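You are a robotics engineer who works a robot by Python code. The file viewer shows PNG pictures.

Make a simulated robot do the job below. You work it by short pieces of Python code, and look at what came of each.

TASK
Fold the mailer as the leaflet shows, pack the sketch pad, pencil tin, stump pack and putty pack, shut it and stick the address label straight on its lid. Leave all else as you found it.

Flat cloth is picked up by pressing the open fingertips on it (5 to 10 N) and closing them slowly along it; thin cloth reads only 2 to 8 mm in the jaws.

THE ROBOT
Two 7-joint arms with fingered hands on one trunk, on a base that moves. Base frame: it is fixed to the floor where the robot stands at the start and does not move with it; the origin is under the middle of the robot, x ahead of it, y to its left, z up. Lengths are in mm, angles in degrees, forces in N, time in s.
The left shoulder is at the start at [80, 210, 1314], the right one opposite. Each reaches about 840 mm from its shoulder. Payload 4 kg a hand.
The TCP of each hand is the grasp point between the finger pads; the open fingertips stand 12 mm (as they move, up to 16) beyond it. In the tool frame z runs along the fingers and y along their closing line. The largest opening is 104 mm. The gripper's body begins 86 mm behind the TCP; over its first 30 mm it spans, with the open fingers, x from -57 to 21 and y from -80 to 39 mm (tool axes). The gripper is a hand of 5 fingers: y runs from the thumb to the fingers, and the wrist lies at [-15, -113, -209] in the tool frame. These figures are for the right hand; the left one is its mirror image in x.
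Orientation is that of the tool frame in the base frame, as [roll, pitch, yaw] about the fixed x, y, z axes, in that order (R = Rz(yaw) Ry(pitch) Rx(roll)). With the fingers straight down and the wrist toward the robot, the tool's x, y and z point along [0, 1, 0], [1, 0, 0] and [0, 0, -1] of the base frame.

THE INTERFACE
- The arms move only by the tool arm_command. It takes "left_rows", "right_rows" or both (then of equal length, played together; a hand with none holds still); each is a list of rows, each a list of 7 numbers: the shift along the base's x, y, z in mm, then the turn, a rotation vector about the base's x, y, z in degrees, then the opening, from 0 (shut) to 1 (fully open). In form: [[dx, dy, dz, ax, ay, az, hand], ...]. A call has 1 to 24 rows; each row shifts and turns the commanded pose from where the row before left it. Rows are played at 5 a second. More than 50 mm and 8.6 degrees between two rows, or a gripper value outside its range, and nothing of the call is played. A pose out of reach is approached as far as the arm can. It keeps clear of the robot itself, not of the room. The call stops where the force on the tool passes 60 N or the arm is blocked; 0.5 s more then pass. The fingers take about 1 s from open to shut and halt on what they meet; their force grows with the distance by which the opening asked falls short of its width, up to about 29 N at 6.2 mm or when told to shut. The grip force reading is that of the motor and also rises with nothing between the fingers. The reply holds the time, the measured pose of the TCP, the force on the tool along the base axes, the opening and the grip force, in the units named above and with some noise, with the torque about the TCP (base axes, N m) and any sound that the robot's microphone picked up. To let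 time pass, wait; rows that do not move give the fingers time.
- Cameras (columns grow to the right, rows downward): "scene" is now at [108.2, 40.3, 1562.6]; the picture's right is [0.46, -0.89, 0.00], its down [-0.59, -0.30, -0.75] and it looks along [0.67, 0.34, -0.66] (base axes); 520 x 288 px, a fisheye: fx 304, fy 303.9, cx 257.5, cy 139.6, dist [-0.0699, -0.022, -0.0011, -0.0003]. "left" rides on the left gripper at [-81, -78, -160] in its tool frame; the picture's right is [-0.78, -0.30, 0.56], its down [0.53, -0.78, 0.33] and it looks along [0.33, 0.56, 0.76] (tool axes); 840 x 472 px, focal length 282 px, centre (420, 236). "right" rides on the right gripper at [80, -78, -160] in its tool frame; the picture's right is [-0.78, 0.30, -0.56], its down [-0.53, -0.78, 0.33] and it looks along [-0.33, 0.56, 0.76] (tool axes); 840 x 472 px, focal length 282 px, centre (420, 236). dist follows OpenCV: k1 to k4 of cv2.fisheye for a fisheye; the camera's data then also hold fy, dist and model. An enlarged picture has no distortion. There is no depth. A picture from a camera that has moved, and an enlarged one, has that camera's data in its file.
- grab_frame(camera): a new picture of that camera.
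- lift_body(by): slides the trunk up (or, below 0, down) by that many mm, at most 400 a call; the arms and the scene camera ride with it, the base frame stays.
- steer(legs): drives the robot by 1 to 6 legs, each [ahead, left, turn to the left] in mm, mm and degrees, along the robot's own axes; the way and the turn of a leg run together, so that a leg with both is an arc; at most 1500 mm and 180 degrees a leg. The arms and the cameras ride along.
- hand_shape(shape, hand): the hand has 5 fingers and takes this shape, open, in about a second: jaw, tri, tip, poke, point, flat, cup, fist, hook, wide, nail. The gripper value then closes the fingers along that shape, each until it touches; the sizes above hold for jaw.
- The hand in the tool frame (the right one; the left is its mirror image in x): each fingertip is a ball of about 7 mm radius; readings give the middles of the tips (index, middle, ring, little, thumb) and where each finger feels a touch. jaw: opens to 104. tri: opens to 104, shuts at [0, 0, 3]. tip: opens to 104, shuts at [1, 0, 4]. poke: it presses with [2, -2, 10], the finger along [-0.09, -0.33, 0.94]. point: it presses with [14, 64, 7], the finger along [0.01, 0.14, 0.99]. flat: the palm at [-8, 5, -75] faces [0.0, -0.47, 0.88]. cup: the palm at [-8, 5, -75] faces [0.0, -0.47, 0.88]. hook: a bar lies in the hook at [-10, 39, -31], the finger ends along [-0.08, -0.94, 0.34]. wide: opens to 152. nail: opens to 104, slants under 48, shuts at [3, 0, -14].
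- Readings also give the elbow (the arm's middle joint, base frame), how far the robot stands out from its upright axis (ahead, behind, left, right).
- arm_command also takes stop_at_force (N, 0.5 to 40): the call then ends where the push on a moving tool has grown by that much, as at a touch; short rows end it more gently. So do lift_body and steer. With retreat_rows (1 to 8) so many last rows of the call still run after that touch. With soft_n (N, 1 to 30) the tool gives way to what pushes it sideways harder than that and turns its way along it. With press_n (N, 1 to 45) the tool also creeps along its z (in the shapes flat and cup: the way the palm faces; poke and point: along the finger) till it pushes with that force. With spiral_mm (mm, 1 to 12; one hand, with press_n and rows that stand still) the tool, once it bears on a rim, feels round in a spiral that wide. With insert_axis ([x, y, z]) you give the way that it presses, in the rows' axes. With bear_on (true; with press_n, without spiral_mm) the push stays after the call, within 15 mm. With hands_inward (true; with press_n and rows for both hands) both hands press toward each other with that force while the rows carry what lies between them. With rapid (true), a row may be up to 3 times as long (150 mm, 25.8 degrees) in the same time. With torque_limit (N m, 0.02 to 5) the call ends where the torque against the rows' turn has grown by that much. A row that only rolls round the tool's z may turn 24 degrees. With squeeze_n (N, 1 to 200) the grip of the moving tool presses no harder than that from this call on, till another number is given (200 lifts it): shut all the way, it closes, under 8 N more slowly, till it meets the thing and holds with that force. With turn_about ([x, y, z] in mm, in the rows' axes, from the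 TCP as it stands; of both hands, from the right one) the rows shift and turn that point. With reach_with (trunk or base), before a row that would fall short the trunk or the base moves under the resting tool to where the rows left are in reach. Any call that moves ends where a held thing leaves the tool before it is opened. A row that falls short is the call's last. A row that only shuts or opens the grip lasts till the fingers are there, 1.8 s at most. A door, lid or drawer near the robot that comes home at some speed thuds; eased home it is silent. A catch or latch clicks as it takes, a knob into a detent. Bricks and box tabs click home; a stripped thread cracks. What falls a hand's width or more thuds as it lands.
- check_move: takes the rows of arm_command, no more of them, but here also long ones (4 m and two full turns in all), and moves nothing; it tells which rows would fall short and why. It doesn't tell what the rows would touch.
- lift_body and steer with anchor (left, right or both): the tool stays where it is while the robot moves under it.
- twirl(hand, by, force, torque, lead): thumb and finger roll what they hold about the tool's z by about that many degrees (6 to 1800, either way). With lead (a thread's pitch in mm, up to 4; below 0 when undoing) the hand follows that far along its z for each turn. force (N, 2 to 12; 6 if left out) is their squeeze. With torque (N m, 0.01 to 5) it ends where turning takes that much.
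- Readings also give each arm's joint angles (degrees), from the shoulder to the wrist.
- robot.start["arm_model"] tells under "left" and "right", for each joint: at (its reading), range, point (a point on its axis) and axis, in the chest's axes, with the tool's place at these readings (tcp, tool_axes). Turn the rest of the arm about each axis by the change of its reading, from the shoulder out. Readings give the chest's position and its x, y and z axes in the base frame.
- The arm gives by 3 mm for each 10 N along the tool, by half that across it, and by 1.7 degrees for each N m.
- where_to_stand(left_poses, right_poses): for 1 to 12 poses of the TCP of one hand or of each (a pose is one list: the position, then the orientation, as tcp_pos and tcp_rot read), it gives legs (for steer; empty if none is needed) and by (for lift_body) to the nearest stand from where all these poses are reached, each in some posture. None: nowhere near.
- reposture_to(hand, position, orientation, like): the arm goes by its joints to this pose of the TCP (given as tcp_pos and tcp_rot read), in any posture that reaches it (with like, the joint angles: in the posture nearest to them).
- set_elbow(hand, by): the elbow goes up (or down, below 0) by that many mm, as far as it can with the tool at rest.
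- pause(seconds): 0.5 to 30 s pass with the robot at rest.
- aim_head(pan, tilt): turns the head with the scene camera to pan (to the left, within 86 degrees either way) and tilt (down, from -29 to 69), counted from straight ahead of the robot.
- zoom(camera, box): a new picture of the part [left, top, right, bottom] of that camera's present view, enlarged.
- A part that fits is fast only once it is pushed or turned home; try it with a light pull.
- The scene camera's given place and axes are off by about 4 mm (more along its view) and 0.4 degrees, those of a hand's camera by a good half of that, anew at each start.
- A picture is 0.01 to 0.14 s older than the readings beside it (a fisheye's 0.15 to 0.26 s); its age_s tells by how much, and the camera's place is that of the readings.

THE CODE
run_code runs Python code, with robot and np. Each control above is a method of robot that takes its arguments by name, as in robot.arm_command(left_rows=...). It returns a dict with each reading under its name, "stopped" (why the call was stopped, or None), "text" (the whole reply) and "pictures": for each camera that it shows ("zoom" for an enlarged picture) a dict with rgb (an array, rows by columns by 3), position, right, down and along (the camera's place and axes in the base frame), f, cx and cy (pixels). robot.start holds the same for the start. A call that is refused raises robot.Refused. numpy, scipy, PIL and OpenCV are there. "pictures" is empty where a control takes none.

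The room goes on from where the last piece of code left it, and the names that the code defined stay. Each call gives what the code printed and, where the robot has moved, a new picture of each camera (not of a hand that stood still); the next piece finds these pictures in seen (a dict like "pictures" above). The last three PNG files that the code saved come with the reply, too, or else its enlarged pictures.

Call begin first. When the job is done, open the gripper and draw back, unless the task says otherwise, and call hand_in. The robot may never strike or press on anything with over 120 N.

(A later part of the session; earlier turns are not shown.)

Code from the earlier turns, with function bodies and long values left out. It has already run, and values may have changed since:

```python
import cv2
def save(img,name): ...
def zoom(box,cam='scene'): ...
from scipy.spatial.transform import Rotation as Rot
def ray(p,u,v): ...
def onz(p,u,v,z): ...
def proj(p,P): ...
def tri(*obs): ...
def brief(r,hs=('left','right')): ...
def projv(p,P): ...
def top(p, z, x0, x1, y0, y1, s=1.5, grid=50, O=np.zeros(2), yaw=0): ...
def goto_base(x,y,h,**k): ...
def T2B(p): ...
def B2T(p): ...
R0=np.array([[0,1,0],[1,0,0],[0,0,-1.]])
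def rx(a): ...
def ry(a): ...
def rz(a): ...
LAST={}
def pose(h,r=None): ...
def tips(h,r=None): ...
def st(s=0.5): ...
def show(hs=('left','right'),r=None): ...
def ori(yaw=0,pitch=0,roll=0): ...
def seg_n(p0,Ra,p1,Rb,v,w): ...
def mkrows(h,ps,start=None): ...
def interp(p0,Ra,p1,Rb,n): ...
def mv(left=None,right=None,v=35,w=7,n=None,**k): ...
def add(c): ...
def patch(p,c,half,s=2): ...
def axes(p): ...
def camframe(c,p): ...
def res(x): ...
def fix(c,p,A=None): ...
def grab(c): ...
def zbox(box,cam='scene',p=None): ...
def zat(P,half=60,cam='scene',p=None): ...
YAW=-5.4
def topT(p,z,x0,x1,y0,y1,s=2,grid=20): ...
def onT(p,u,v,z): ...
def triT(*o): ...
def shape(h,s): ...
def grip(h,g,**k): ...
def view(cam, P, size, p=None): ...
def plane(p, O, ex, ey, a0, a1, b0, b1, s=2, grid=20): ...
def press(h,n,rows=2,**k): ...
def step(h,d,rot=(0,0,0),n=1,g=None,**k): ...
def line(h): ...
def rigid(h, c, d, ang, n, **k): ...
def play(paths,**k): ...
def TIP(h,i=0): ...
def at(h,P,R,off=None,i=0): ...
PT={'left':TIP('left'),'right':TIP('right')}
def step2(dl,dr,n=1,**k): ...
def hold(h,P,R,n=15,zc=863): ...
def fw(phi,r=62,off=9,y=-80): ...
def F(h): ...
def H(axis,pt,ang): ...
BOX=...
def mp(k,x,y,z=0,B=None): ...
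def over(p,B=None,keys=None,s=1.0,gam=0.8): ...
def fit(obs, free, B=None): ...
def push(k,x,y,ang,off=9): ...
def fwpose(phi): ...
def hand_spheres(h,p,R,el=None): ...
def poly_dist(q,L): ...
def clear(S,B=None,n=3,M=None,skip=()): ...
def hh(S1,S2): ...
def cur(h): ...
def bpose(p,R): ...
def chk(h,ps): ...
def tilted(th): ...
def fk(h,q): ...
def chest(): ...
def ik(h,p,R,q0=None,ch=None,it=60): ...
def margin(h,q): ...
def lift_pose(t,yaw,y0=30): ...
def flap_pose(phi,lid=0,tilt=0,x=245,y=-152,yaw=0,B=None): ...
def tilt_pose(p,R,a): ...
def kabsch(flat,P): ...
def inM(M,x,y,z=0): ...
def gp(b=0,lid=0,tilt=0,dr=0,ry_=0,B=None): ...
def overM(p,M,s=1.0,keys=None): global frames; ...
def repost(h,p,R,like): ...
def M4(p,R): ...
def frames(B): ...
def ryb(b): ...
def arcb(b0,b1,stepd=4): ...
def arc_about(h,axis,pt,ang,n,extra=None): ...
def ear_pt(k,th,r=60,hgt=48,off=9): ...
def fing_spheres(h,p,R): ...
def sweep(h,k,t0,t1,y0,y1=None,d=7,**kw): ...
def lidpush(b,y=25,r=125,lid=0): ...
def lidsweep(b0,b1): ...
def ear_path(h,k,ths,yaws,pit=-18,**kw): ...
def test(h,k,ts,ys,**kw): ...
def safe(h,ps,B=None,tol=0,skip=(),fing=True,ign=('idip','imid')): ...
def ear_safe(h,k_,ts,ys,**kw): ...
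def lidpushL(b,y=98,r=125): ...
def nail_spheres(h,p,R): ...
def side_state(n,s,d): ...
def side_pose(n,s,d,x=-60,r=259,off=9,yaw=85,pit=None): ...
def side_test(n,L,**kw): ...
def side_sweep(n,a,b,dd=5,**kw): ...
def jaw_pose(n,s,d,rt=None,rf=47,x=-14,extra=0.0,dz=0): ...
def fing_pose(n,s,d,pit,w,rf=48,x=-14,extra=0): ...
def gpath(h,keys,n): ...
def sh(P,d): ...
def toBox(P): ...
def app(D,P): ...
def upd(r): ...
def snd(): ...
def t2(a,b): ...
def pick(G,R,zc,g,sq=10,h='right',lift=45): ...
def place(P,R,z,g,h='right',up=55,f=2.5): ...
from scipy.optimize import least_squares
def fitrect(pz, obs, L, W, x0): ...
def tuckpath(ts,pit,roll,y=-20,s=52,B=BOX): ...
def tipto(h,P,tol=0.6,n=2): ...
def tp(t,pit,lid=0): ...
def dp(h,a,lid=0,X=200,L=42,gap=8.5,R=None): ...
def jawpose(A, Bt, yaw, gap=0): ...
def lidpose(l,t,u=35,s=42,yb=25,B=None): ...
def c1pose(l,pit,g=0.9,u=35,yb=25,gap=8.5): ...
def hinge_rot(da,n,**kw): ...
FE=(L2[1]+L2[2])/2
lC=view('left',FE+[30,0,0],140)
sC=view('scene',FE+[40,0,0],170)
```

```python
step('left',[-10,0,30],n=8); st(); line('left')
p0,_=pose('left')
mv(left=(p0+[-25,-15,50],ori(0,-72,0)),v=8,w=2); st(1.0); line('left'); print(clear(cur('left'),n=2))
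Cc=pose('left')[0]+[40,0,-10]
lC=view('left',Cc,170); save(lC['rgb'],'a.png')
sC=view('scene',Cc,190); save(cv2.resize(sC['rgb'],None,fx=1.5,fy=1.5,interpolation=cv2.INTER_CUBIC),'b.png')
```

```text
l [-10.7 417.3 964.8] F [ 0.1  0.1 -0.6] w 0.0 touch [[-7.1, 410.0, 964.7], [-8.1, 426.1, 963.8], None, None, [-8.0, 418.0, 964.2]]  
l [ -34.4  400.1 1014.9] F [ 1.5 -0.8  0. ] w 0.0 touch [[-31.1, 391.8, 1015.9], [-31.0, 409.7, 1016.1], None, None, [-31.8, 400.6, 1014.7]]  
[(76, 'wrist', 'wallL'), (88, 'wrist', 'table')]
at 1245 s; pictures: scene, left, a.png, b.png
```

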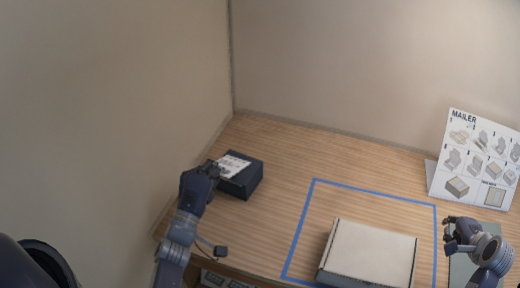

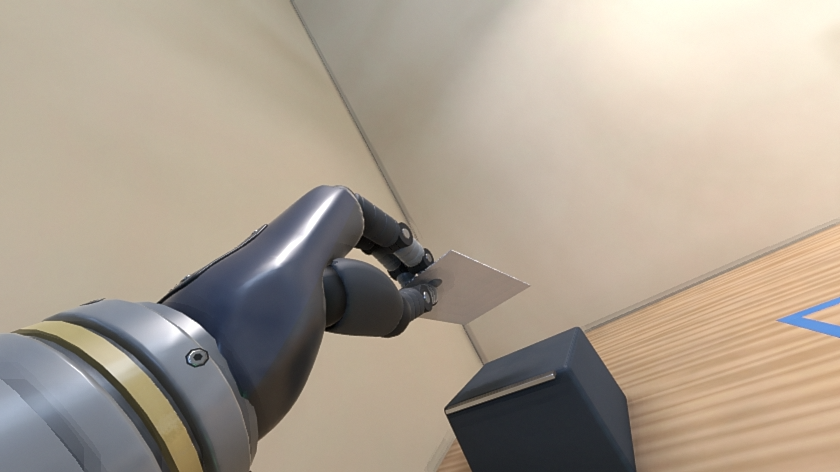

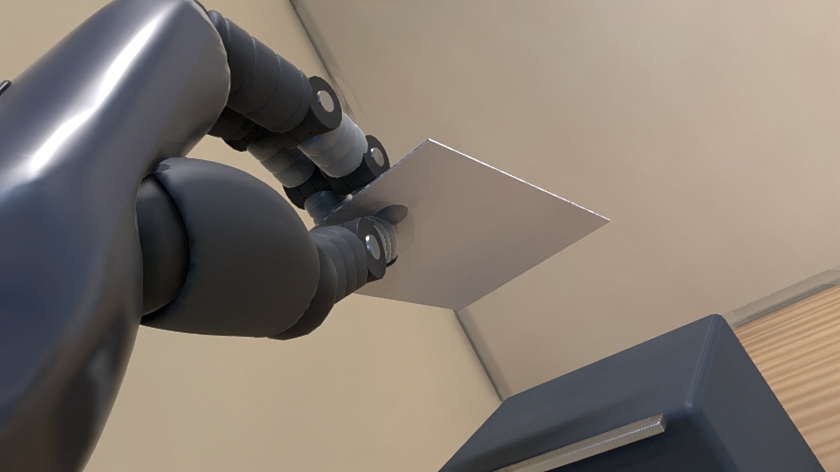

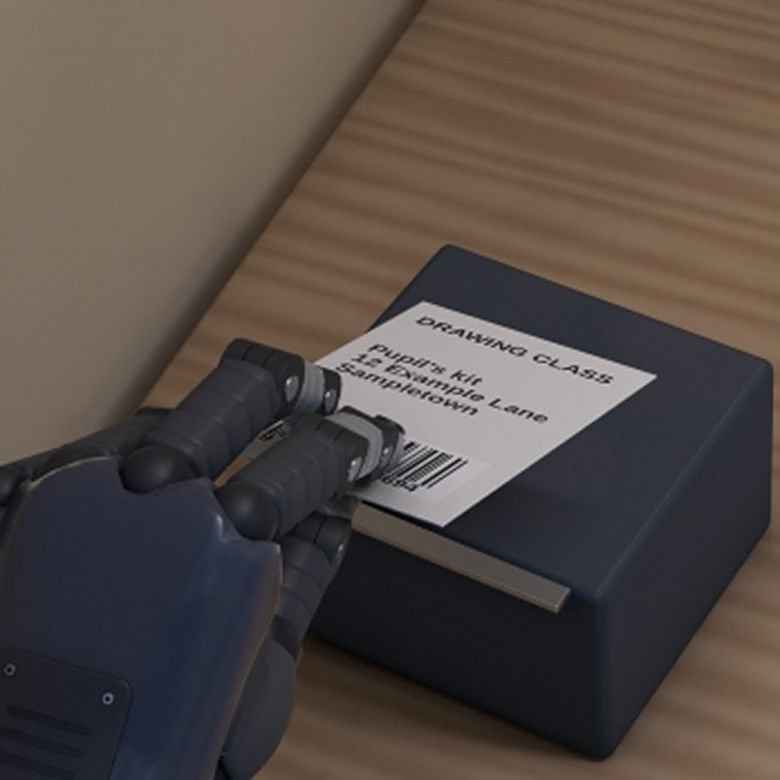

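```python
LW,LL=76.2,114.5
CORN={'BL':(LL/2,LW/2),'BR':(LL/2,-LW/2),'FR':(-LL/2,-LW/2),'FL':(-LL/2,LW/2)}
def fitlab(obs,x0,fixed=None):
    def res(q):
        R=rz(q[3])@ry(q[4])@rx(q[5]); o=[]
        for pz,u,v,n in obs:
            P=q[:3]+R@np.array([*CORN[n],0.]); uu,vv=proj(pz,T2B(P)); sc=np.linalg.norm(T2B(P)-pz['position'])/pz['f']; o+=[(uu-u)*sc,(vv-v)*sc]
        return o
    s_=least_squares(res,np.array(x0,float)); print(s_.x,'res mm',np.round(s_.fun,1)); return s_.x[:3],rz(s_.x[3])@ry(s_.x[4])@rx(s_.x[5])
s=1/1.5
obs=[(lC,429,139,'FR'),(lC,610,219,'BR'),(lC,459,310,'BL'),(sC,442*s,527*s,'FR'),(sC,657*s,375*s,'BR'),(sC,424*s,301*s,'BL')]
Lc,LR=fitlab(obs,[10,395,1000,-8,18,0])
p0,Rr=pose('left'); Lt=Rr.T@(Lc-p0); LRt=Rr.T@LR; print(Lt, LR.T@(tips('left')[4]-Lc))
mv(left=([-70,330,1020],None),v=15)
upd(goto_base(*T2B([-645,-190,0])[:2],YAW)); print(chest())
upd(robot.aim_head(pan=12,tilt=45)); st(1.0); show()
```

```text
[  6.9 392.7 997.4  -8.6  21.   -3.6] res mm [ 0.4 -0.2  0.6 -0.2  0.7 -0.3 -0.5 -0.1 -0.5 -0.2 -0.9 -0.1]
[-7.5 -4.3 44.6] [-43.2   2.8  -2.8]
(array([-641.3, -192.6, 1302.4]), 0.40000000000000036)
t=1251.4 stop=None {'left_touch': [[-7.7, 1.2, 3.6], [8.9, 0.7, 2.3], None, None, [0.9, 0.7, 2.5]]}
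  left p [-107.9   27.7 1020.1] ypr [  1.1 -72.3  -1. ] F [-0.3 -0.4  0.4] w 0.0 gf 10.0 el [-639.8   30.2 1012.6]
  right p [-125.5 -494.8 1000.8] ypr [ 0.1 -9.8  0.1] F [ 0.1 -0.2  0.4] w 0.0 gf 0.1 el [-491.7 -404.1 1009.5]
at 1251 s; pictures: scene, right, left
```

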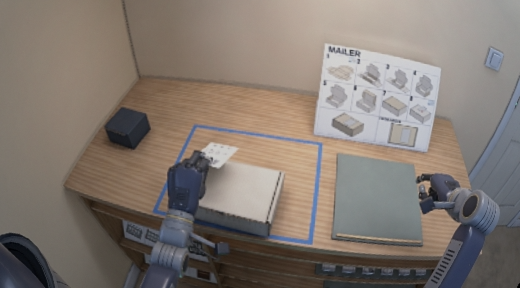

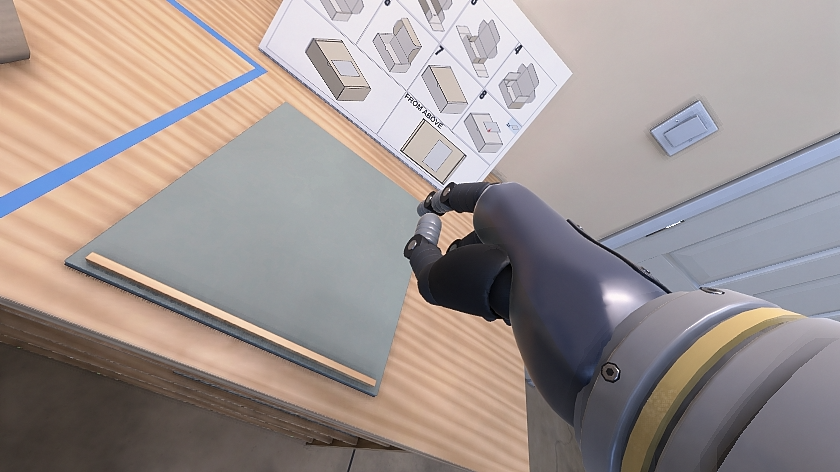

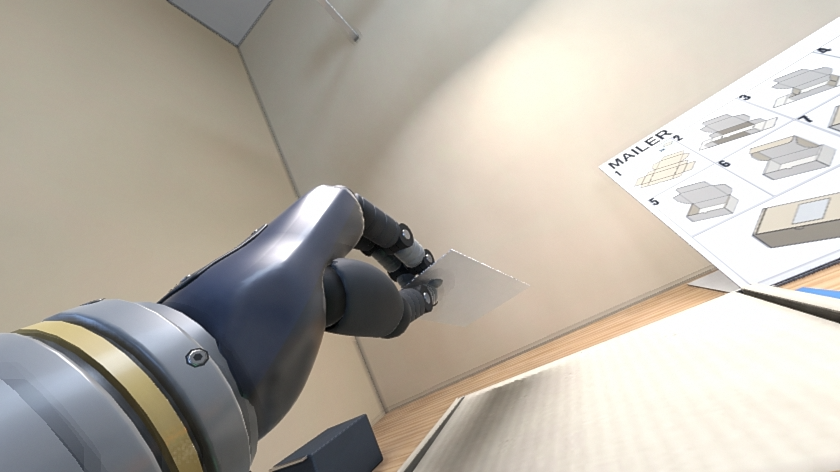

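```python
ZL=923.5
def labpose(tau,h,dx=0,dy=0,dyaw=0,B=None):
    B=B or BOX; Rb=rz(B['yaw']+dyaw); far=np.array([B['x'],B['y'],ZL+h])+rz(B['yaw'])@np.array([dx,-20.4+dy,0])+Rb@np.array([LL/2,0,0])
    RL=Rb@ry(tau); c=far-RL@np.array([LL/2,0,0]); R=RL@LRt.T
    return c-R@Lt,R
P,R=labpose(21,14); print(P,Rot.from_matrix(R@R0.T).as_euler('ZYX',degrees=True))
safe('left',[(P,R),labpose(21,0)],fing=False)
mv(left=(P+[0,0,30],R),v=15,w=3); mv(left=(P,R),v=10)
Rr_=ori(45,-10,10)
mv(right=at('right',[-10,-170,1000],Rr_,PT['right']),v=30,w=6); st(1.0); show()
print(hh(cur('left'),cur('right')))
Cc=np.array([-93,-30,930.])
rA=view('right',Cc,300); save(rA['rgb'],'a.png')
sA=view('scene',Cc,290); save(cv2.resize(sA['rgb'],None,fx=1.8,fy=1.8,interpolation=cv2.INTER_CUBIC),'b.png')
lA=view('left',Cc,200); save(lA['rgb'],'c.png')
```

```text
[-132.1  -38.8  975.6] [ -5.6 -72.7  10.5]
clear (57, 'palm', 'f')
t=1257.4 stop=None {'left_touch': [[-7.8, 1.5, 3.0], [9.0, 0.8, 3.0], None, None, [-0.3, 1.8, 2.8]]}
  left p [-131.   -40.4  975. ] ypr [ -5.8 -72.5  10.4] F [-0.3 -0.6 -0.4] w 0.0 gf 10.1 el [-648.3   30.7 1013.2]
  right p [ -44.  -224.7  986.1] ypr [ 45.1 -10.   10. ] F [ 0.5 -0.3  0.7] w 0.0 gf 0.2 el [-392.8 -377.5 1057.6]
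(202, 'cam', 'fore')
at 1257 s; pictures: scene, right, left, a.png, b.png, c.png
```

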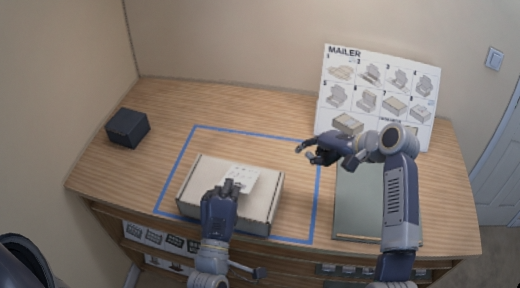

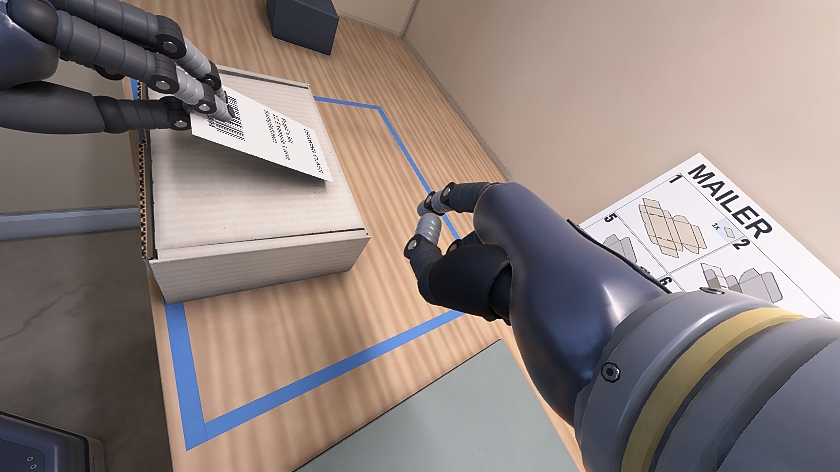

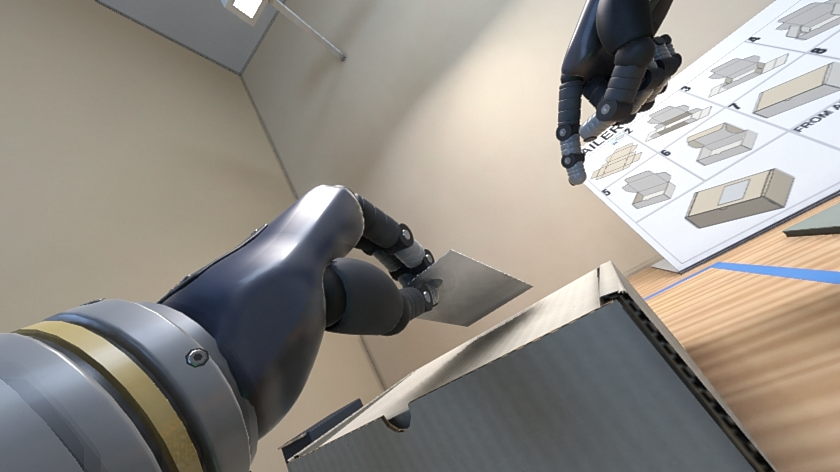

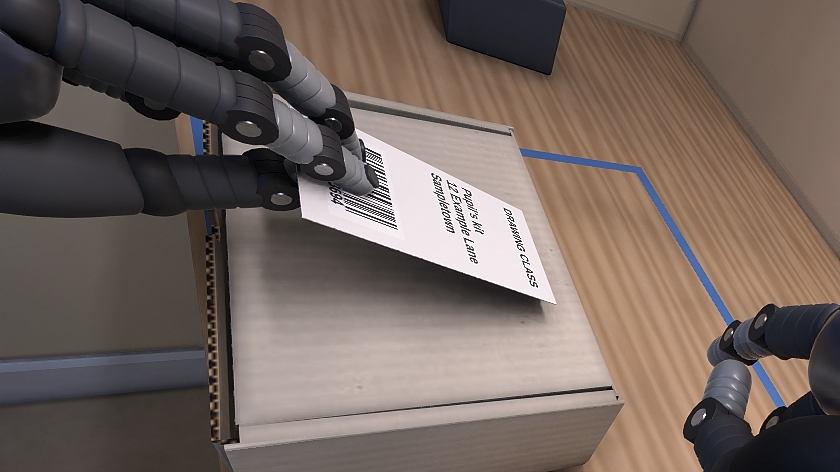

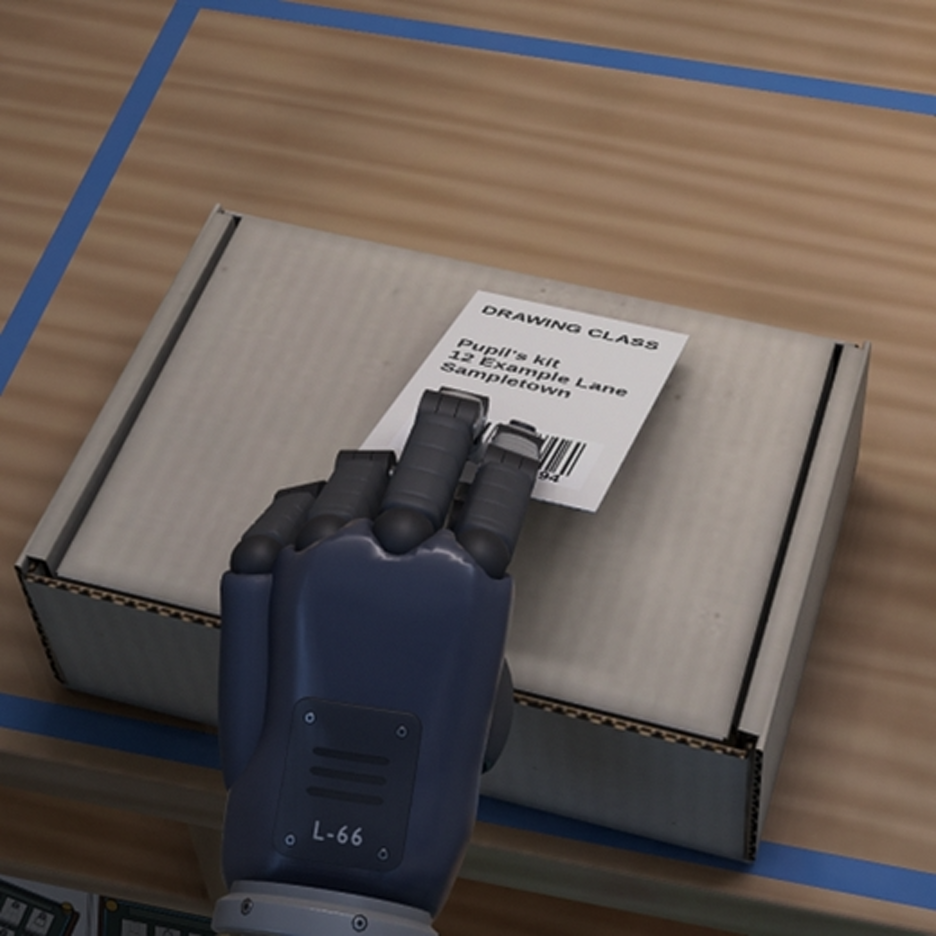

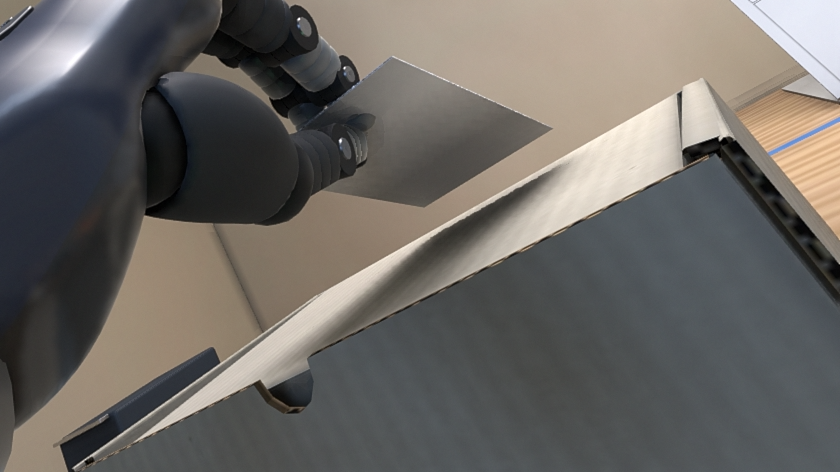

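```python
s=1/1.8
for nm,a,b_ in [('lidBR',(612,385),(835,343)),('lidFR',(236,426),(729,737)),('lidBL',(511,135),(241,217)),('outBR',(623,403),(870,344)),('outFR',(226,447),(762,752)),('outBL',(512,128),(218,205)),('labBL',(518,212),(478,291)),('labBR',(556,304),(689,335)),('labFR',(302,218),(595,512))]:
    X,e=triT((rA,*a),(sA,b_[0]*s,b_[1]*s)); print(nm,X,toBox(X),e)
for nm,uv in [('lidBL',(241,217)),('lidBR',(835,343)),('lidFR',(729,737)),('lidFL',(56,575))]: print(nm,toBox(onT(sA,uv[0]*s,uv[1]*s,923.5)))
for nm,uv in [('oBL',(218,205)),('oBR',(870,344)),('oFR',(762,752)),('oFL',(17,566))]: print(nm,toBox(onT(sA,uv[0]*s,uv[1]*s,925)))
obs=[(rA,518,212,'BL'),(rA,556,304,'BR'),(rA,302,218,'FR'),(sA,478*s,291*s,'BL'),(sA,689*s,335*s,'BR'),(sA,595*s,512*s,'FR'),(lA,392,56,'FR'),(lA,553,128,'BR'),(lA,424,206,'BL')]
Lc,LR=fitlab(obs,[-90,-42,957,-3,21,0])
print({n:toBox(Lc+LR@np.array([*c,0.])) for n,c in CORN.items()})
```

```text
lidBR [ -23.3 -136.4  925.2] [  75.7 -111.1   74.2] [1.2, 1.2]
lidFR [-176.2 -127.2  920.2] [ -77.5 -109.9   69.2] [1.1, 1.1]
lidBL [ -9.7  83.7 924.6] [ 77.7 109.4  73.6] [0.9, 0.9]
outBR [ -21.3 -148.4  924.8] [  78.3 -123.    73.8] [0.9, 0.9]
outFR [-179.7 -137.4  922.4] [ -80.6 -120.3   71.4] [1.7, 1.7]
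outBL [ -5.5  94.2 923.9] [ 81.4 120.1  72.9] [0.7, 0.7]
labBL [-37.3 -13.4 937.3] [55.3 11.  86.3] [0.1, 0.1]
labBR [-41.5 -88.5 938.8] [ 54.9 -64.2  87.8] [0.8, 0.8]
labFR [-145.7  -80.4  980.4] [-49.6 -61.5 129.4] [0.8, 0.8]
lidBL [ 77.5 109.6  72.5]
lidBR [  75.5 -111.4   72.5]
lidFR [ -80.1 -111.1   72.5]
lidFL [-79.6 108.3  72.5]
oBL [ 79.6 119.2  74. ]
oBR [  77.  -123.3   74. ]
oFR [ -83.2 -121.9   74. ]
oFL [-80.5 121.   74. ]
[-91.1 -46.2 958.9  -3.9  22.3  -1.1] res mm [ 0.8 -0.5 -0.1  0.7 -1.7  0.  -1.2 -0.7 -0.5 -1.1  0.  -0.8  1.  -0.7  1.  -0.2  0.7  1.2]
{'BL': array([56.5, 12.7, 85.5]), 'BR': array([ 55.9, -63.5,  86.8]), 'FR': array([-50. , -61.9, 130.2]), 'FL': array([-49.4,  14.3, 128.9])}
at 1257 s; pictures: none, as the robot has not moved
```

```python
c=mp('floor',-1.8,-1.25); BOX['x'],BOX['y'],BOX['yaw']=float(c[0]),float(c[1]),-3.45
p0,Rr=pose('left'); Lt=Rr.T@(Lc-p0); LRt=Rr.T@LR
P,R=labpose(22,5); mv(left=(P,R),v=3,w=1); st(1.0)
for _ in range(2):
    p0,Rr=pose('left'); 
    if np.linalg.norm(P-p0)>0.7: mv(left=(P,R)); st(1.0)
print(P,pose('left')[0])
mv(right=at('right',[-20,-130,985],Rr_,PT['right']),v=20); st(1.0)
def labover(pz,Lc,LR,s=1.0):
    im=np.ascontiguousarray(cv2.resize(pz['rgb'],None,fx=s,fy=s,interpolation=cv2.INTER_CUBIC))
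    def pl(Ps,col):
        q=np.array([proj(pz,T2B(P_)) for P_ in Ps]); q=(q+0.5)*s-0.5
        cv2.polylines(im,[np.round(q*8).astype(np.int32)],True,col,1,cv2.LINE_AA,3)
    if Lc is not None: pl([Lc+LR@np.array([*c_,0.]) for c_ in CORN.values()],(255,0,0))
    pl([mp('floor',c_[0],c_[1]-20.4,72.5) for c_ in CORN.values()],(0,200,0))
    pl([mp('floor',a,b_,72.5) for a,b_ in [(78.5,110.2),(78.5,-110.2),(-78,-110.2),(-78,110.2)]],(0,80,255))
    return im
p0,Rr=pose('left'); Lc=p0+Rr@Lt; LR=Rr@LRt
rA=view('right',Cc,280); save(labover(rA,Lc,LR,1.4),'a.png')
sA=view('scene',Cc,290); save(labover(sA,Lc,LR,1.8),'b.png')
lA=view('left',[-60,-42,935],140); save(labover(lA,Lc,LR),'c.png')
```

```text
[-131.9  -37.7  966. ] [-132.8  -38.8  966.6]
at 1265 s; pictures: scene, right, left, a.png, b.png, c.png
```

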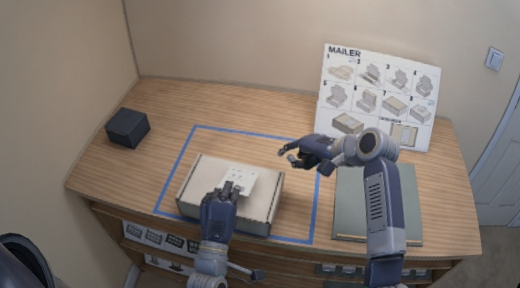

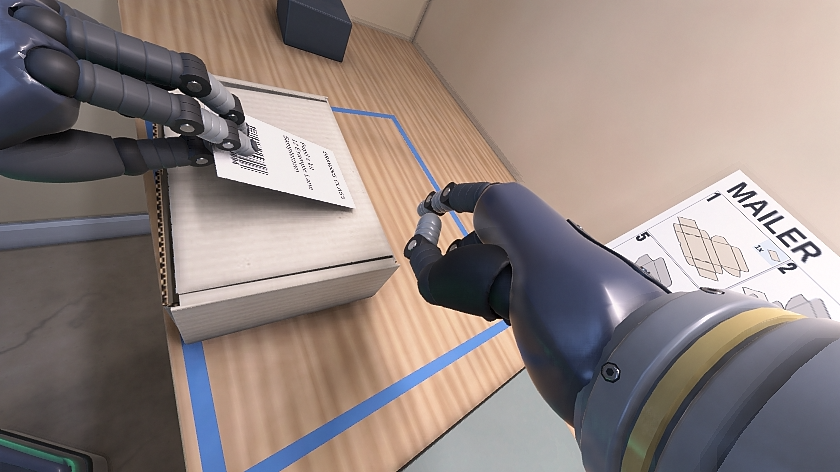

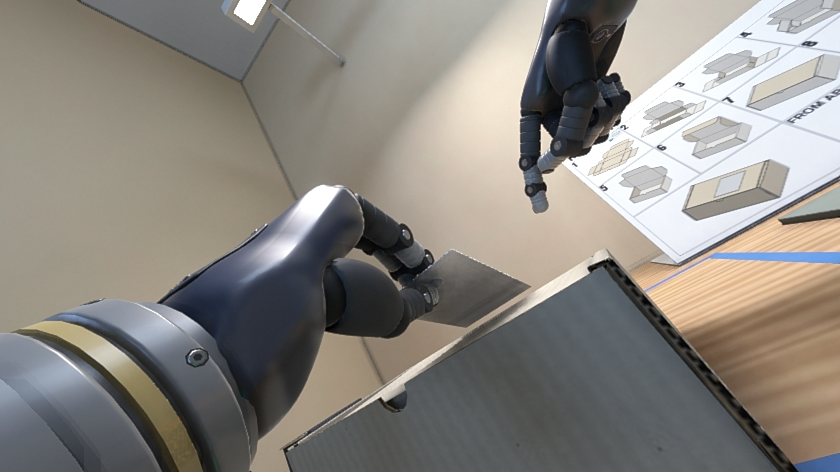

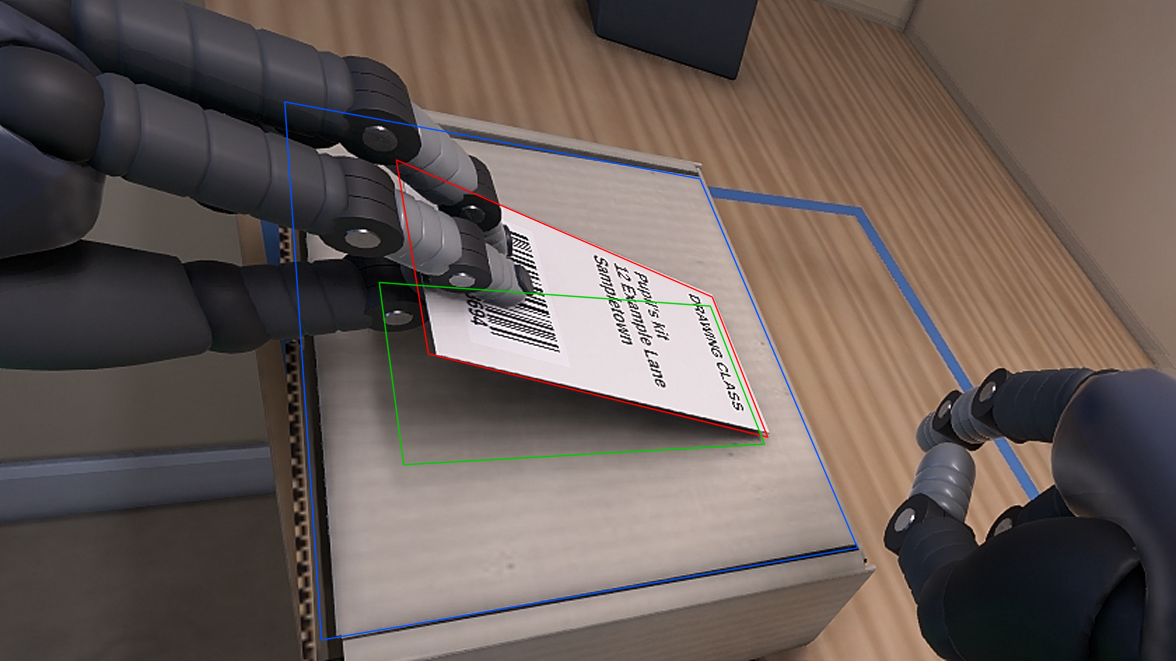

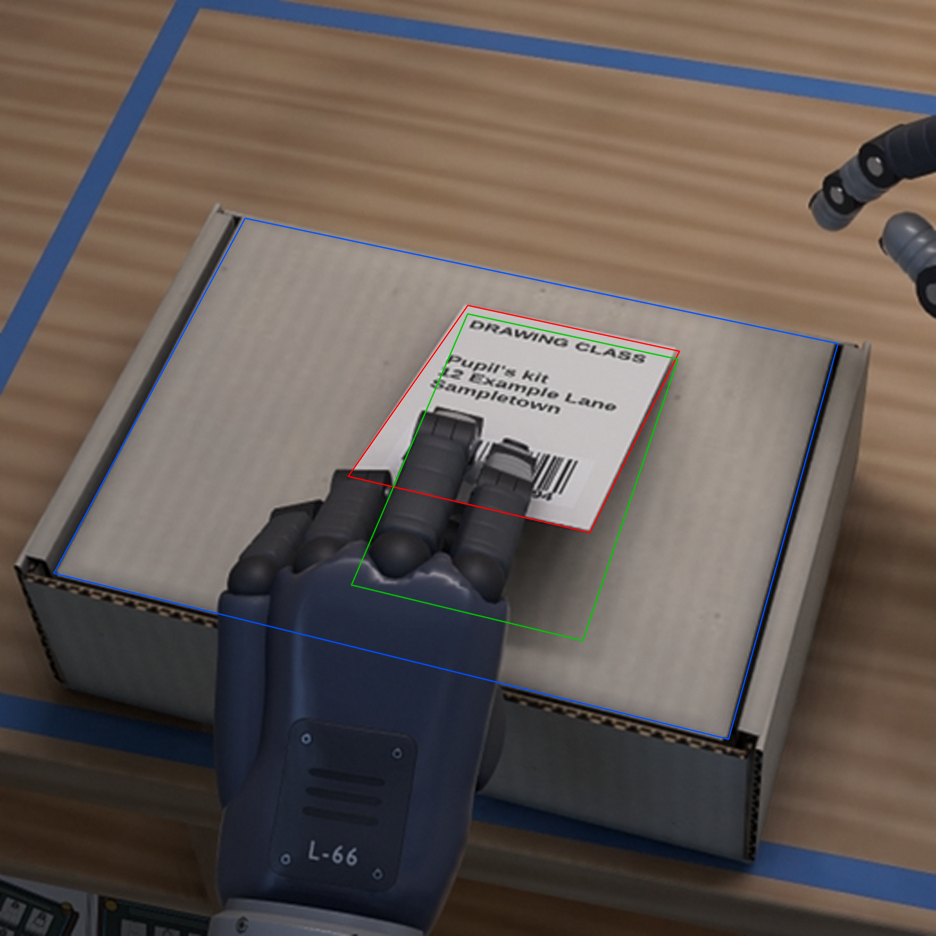

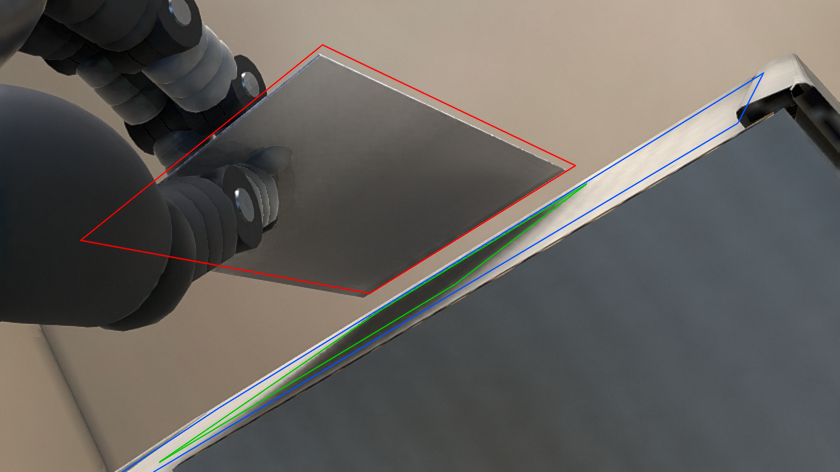

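```python
P,R=labpose(22,-0.5); mv(left=(P,R),v=1,stop_at_force=2); st(); line('left')
offc=np.array([0.5,1.2,3.0]); p0,R0l=pose('left'); Cp=p0+R0l@offc
Rb=rz(BOX['yaw']); ay=Rb@np.array([0,1,0.]); far=mp('floor',LL/2,-20.4,72.5)
ps=[]
for f in np.linspace(0,1,9)[1:]:
    C=(H(ay,far,-7*f)@np.append(Cp,1))[:3]; R=H(ay,[0,0,0],5*f)[:3,:3]@R0l; ps.append((C-R@offc,R))
print(ps[-1][0])
play({'left':ps+ps[-1:]},stop_at_force=3); st(1.0); line('left'); print(tips('left')[4])
rA=view('right',Cc,280); save(labover(rA,None,None,1.4),'a.png')
sA=view('scene',Cc,290); save(labover(sA,None,None,1.8),'b.png')
lA=view('left',[-90,-42,935],140); save(lA['rgb'],'c.png')
```

```text
l [-130.6  -37.9  960.1] F [-0.6  0.   0.4] w 0.0 touch [[-126.8, -46.0, 959.4], [-128.2, -28.7, 960.8], None, None, [-127.7, -37.2, 958.8]]  
[-134.5  -37.6  949.3]
l [-135.7  -39.   949.7] F [ 1.  -0.4  0.5] w 0.0 touch [[-130.0, -47.5, 949.3], [-132.4, -30.8, 949.8], None, None, [-133.9, -38.2, 948.5]]  
[-135.4  -38.   944.5]
at 1270 s; pictures: scene, left, a.png, b.png, c.png
```

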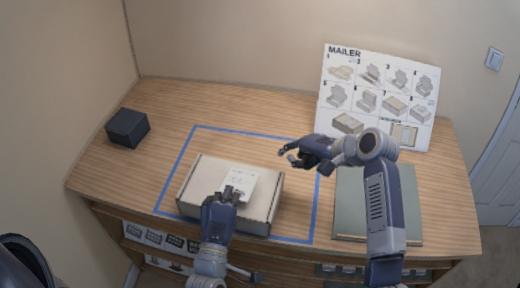

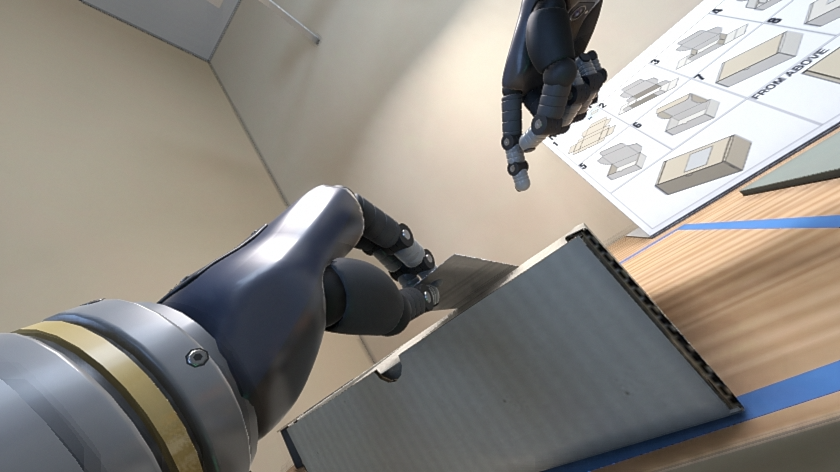

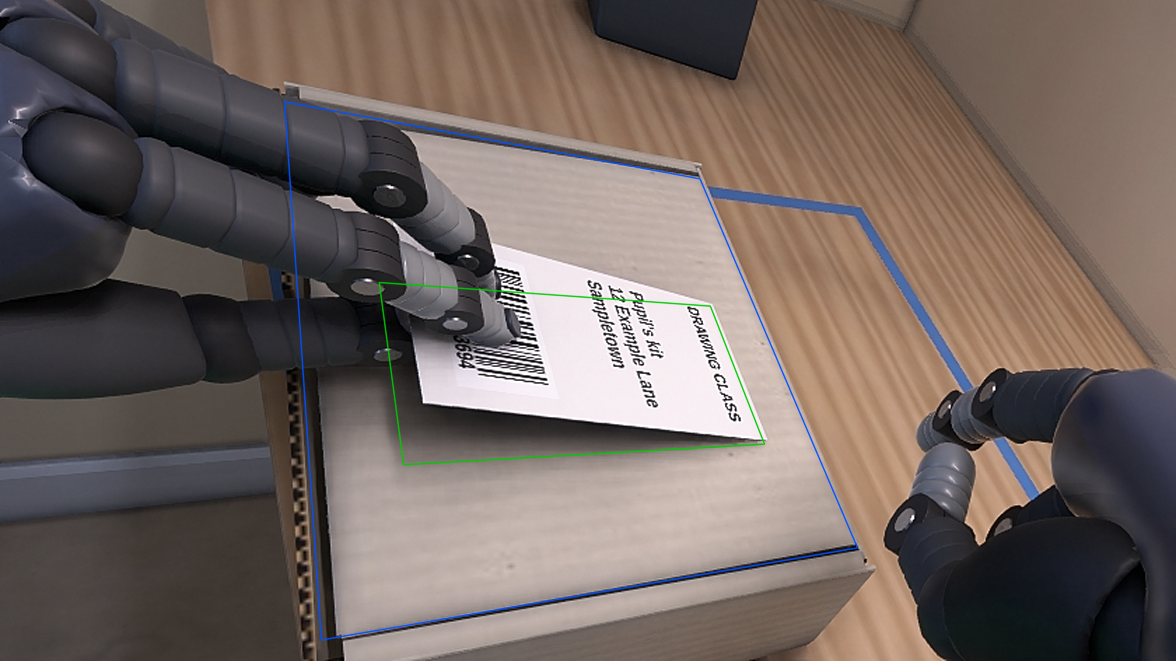

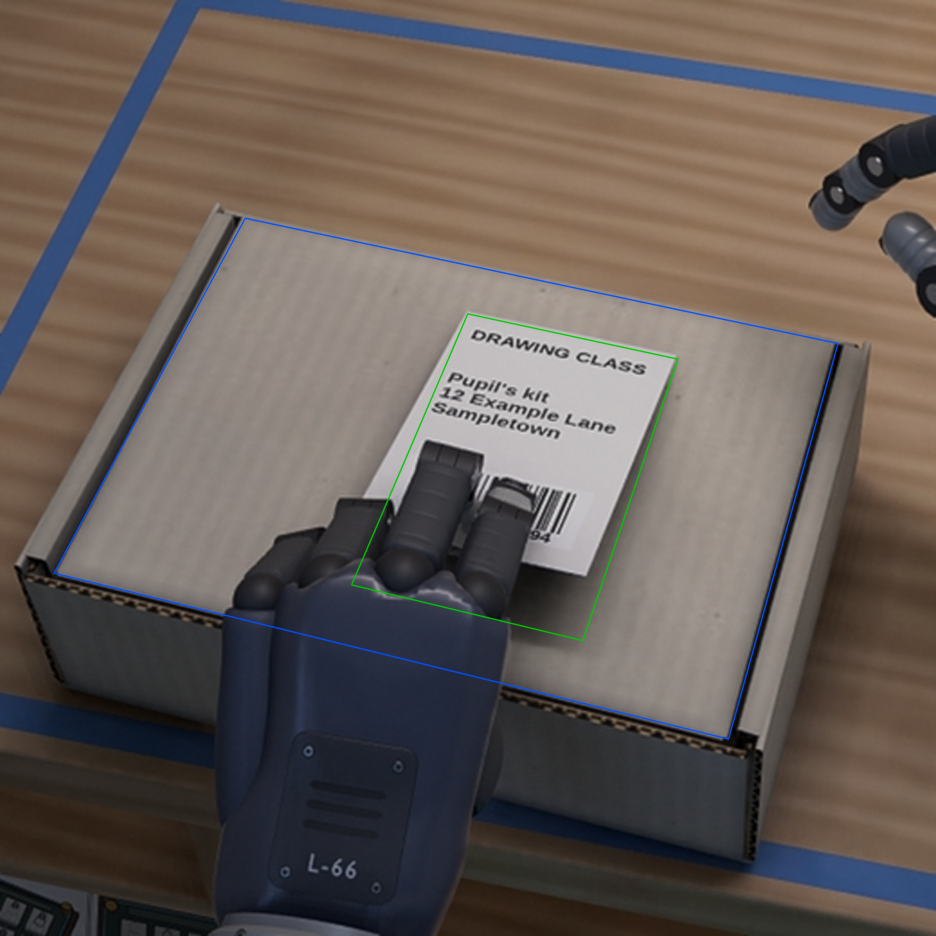

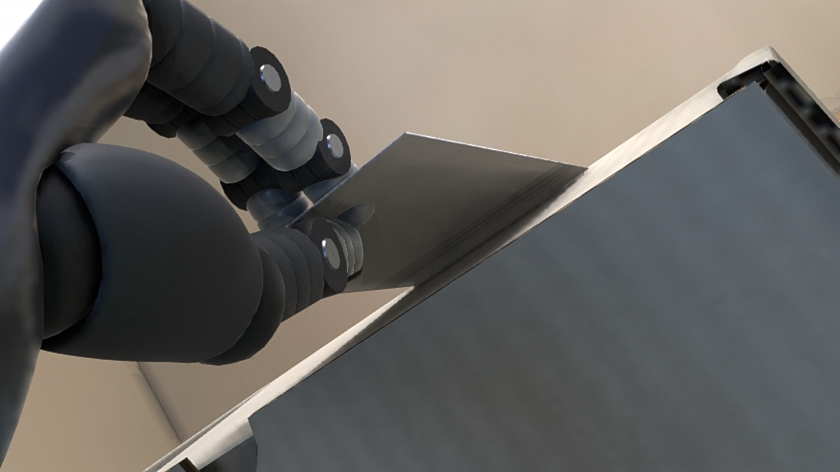

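```python
p0,R0l=pose('left'); Cp=p0+R0l@offc; ps=[]
for f in np.linspace(0,1,5)[1:]:
    C=(H(ay,far,-2.5*f)@np.append(Cp,1))[:3]+[0.6*f,0,0]; R=H(ay,[0,0,0],2.5*f)[:3,:3]@R0l; ps.append((C-R@offc,R))
play({'left':ps+ps[-1:]},stop_at_force=3); st(); line('left'); print(tips('left')[4])
Rr_=ori(70,-3,6)
Pp=mp('floor',LL/2-11,-20.4,72.5+2.5+7); print(Pp)
P,_=at('right',Pp,Rr_,PT['right']); q,e,el=ik('right',P,Rr_); S=hand_spheres('right',P,Rr_,el)+fing_spheres('right',P,Rr_)
print(q,e,hh(S,cur('left')+[(t,9,'tip') for t in tips('left')]))
mv(right=at('right',Pp+[0,-30,45],Rr_,PT['right']),v=20,w=6); mv(right=at('right',Pp+[0,0,14],Rr_,PT['right']),v=15)
tipto('right',Pp+[0,0,6],n=3); print(tips('right')[0])
step('right',[0,0,-9],n=9,stop_at_force=1.5); st(); line('right'); line('left')
rA=view('right',Cc,280); save(labover(rA,None,None,1.4),'a.png')
sA=view('scene',Cc,290); save(labover(sA,None,None,1.8),'b.png')
```

```text
l [-135.   -37.9  945.8] F [-0.  -0.6  0.6] w 0.0 touch [[-129.6, -46.6, 944.5], [-131.1, -29.3, 945.7], None, None, [-133.1, -38.0, 945.5]]  
[-134.9  -36.9  940.6]
[-50.  -45.8 933. ]
[-17.   51.3  -2.6  40.7  37.5 -71.8 -54.3] 0.06157405068577654 (57, 'th', 'tip')
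[-51.1 -44.8 938.8]
r [ -60.4 -110.   928.1] F [-0.4  0.9  0.4] w 96.1 touch [[-54.4, -46.2, 927.7], None, None, None, None]  
l [-135.1  -36.7  945.3] F [ 0.9  0.1 -0.5] w 0.0 touch [[-130.0, -45.3, 943.6], [-131.7, -28.0, 944.4], None, None, [-133.8, -36.0, 945.1]]
at 1280 s; pictures: scene, right, left, a.png, b.png
```

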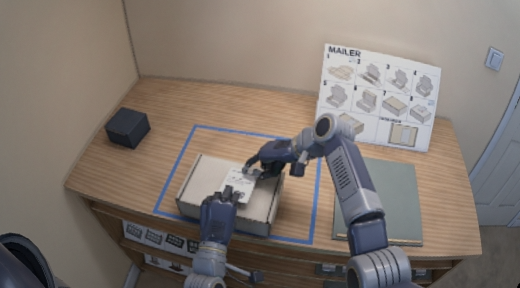

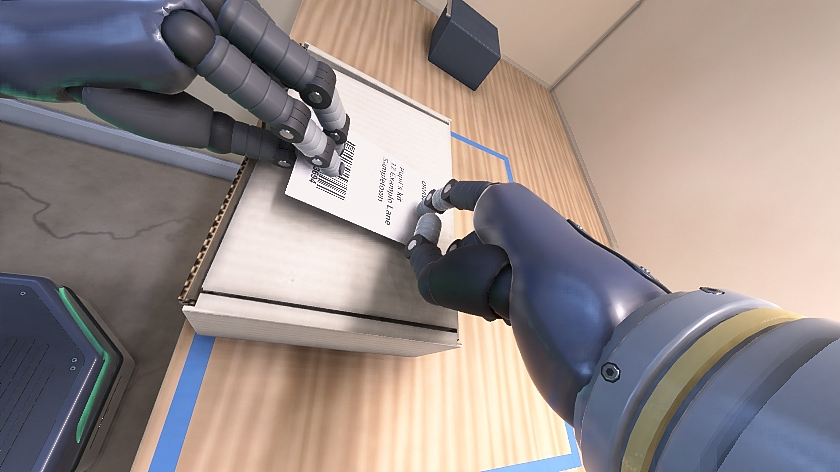

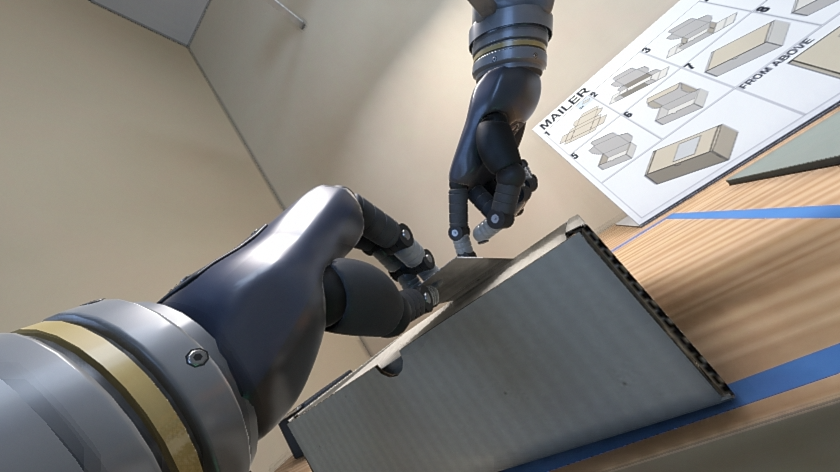

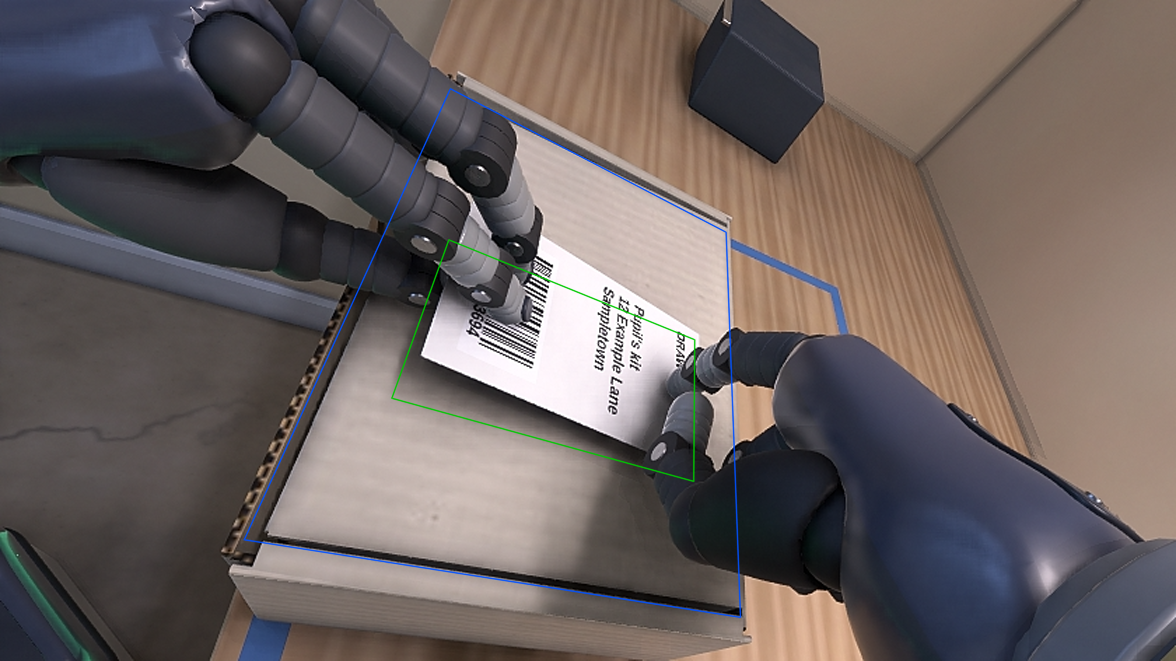

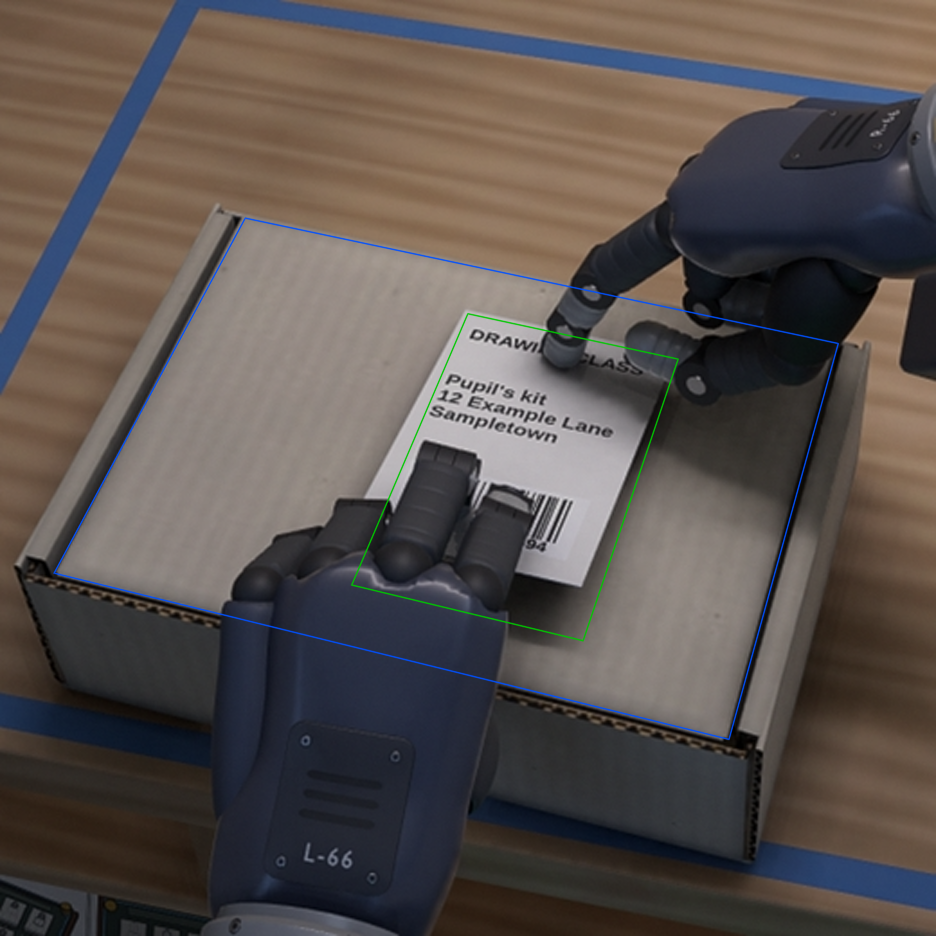

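```python
press('right',3,rows=3,bear_on=True,insert_axis=[0,0,-1]); st(); line('right'); line('left')
rA=view('right',[-100,-42,930],170); save(labover(rA,None,None,1.4),'a.png')
sA=view('scene',[-93,-42,930],170); save(labover(sA,None,None,1.8),'b.png')
```

```text
r [ -60.5 -110.5  927.9] F [ 0.2 -0.1  2.2] w 96.1 touch [[-53.5, -47.2, 927.6], None, None, None, None]  
l [-135.   -36.8  945.2] F [ 0.8  0.3 -1.2] w 0.0 touch [[-129.7, -45.8, 942.7], [-130.1, -28.2, 944.8], None, None, [-133.7, -37.4, 945.0]]
at 1281 s; pictures: scene, a.png, b.png
```

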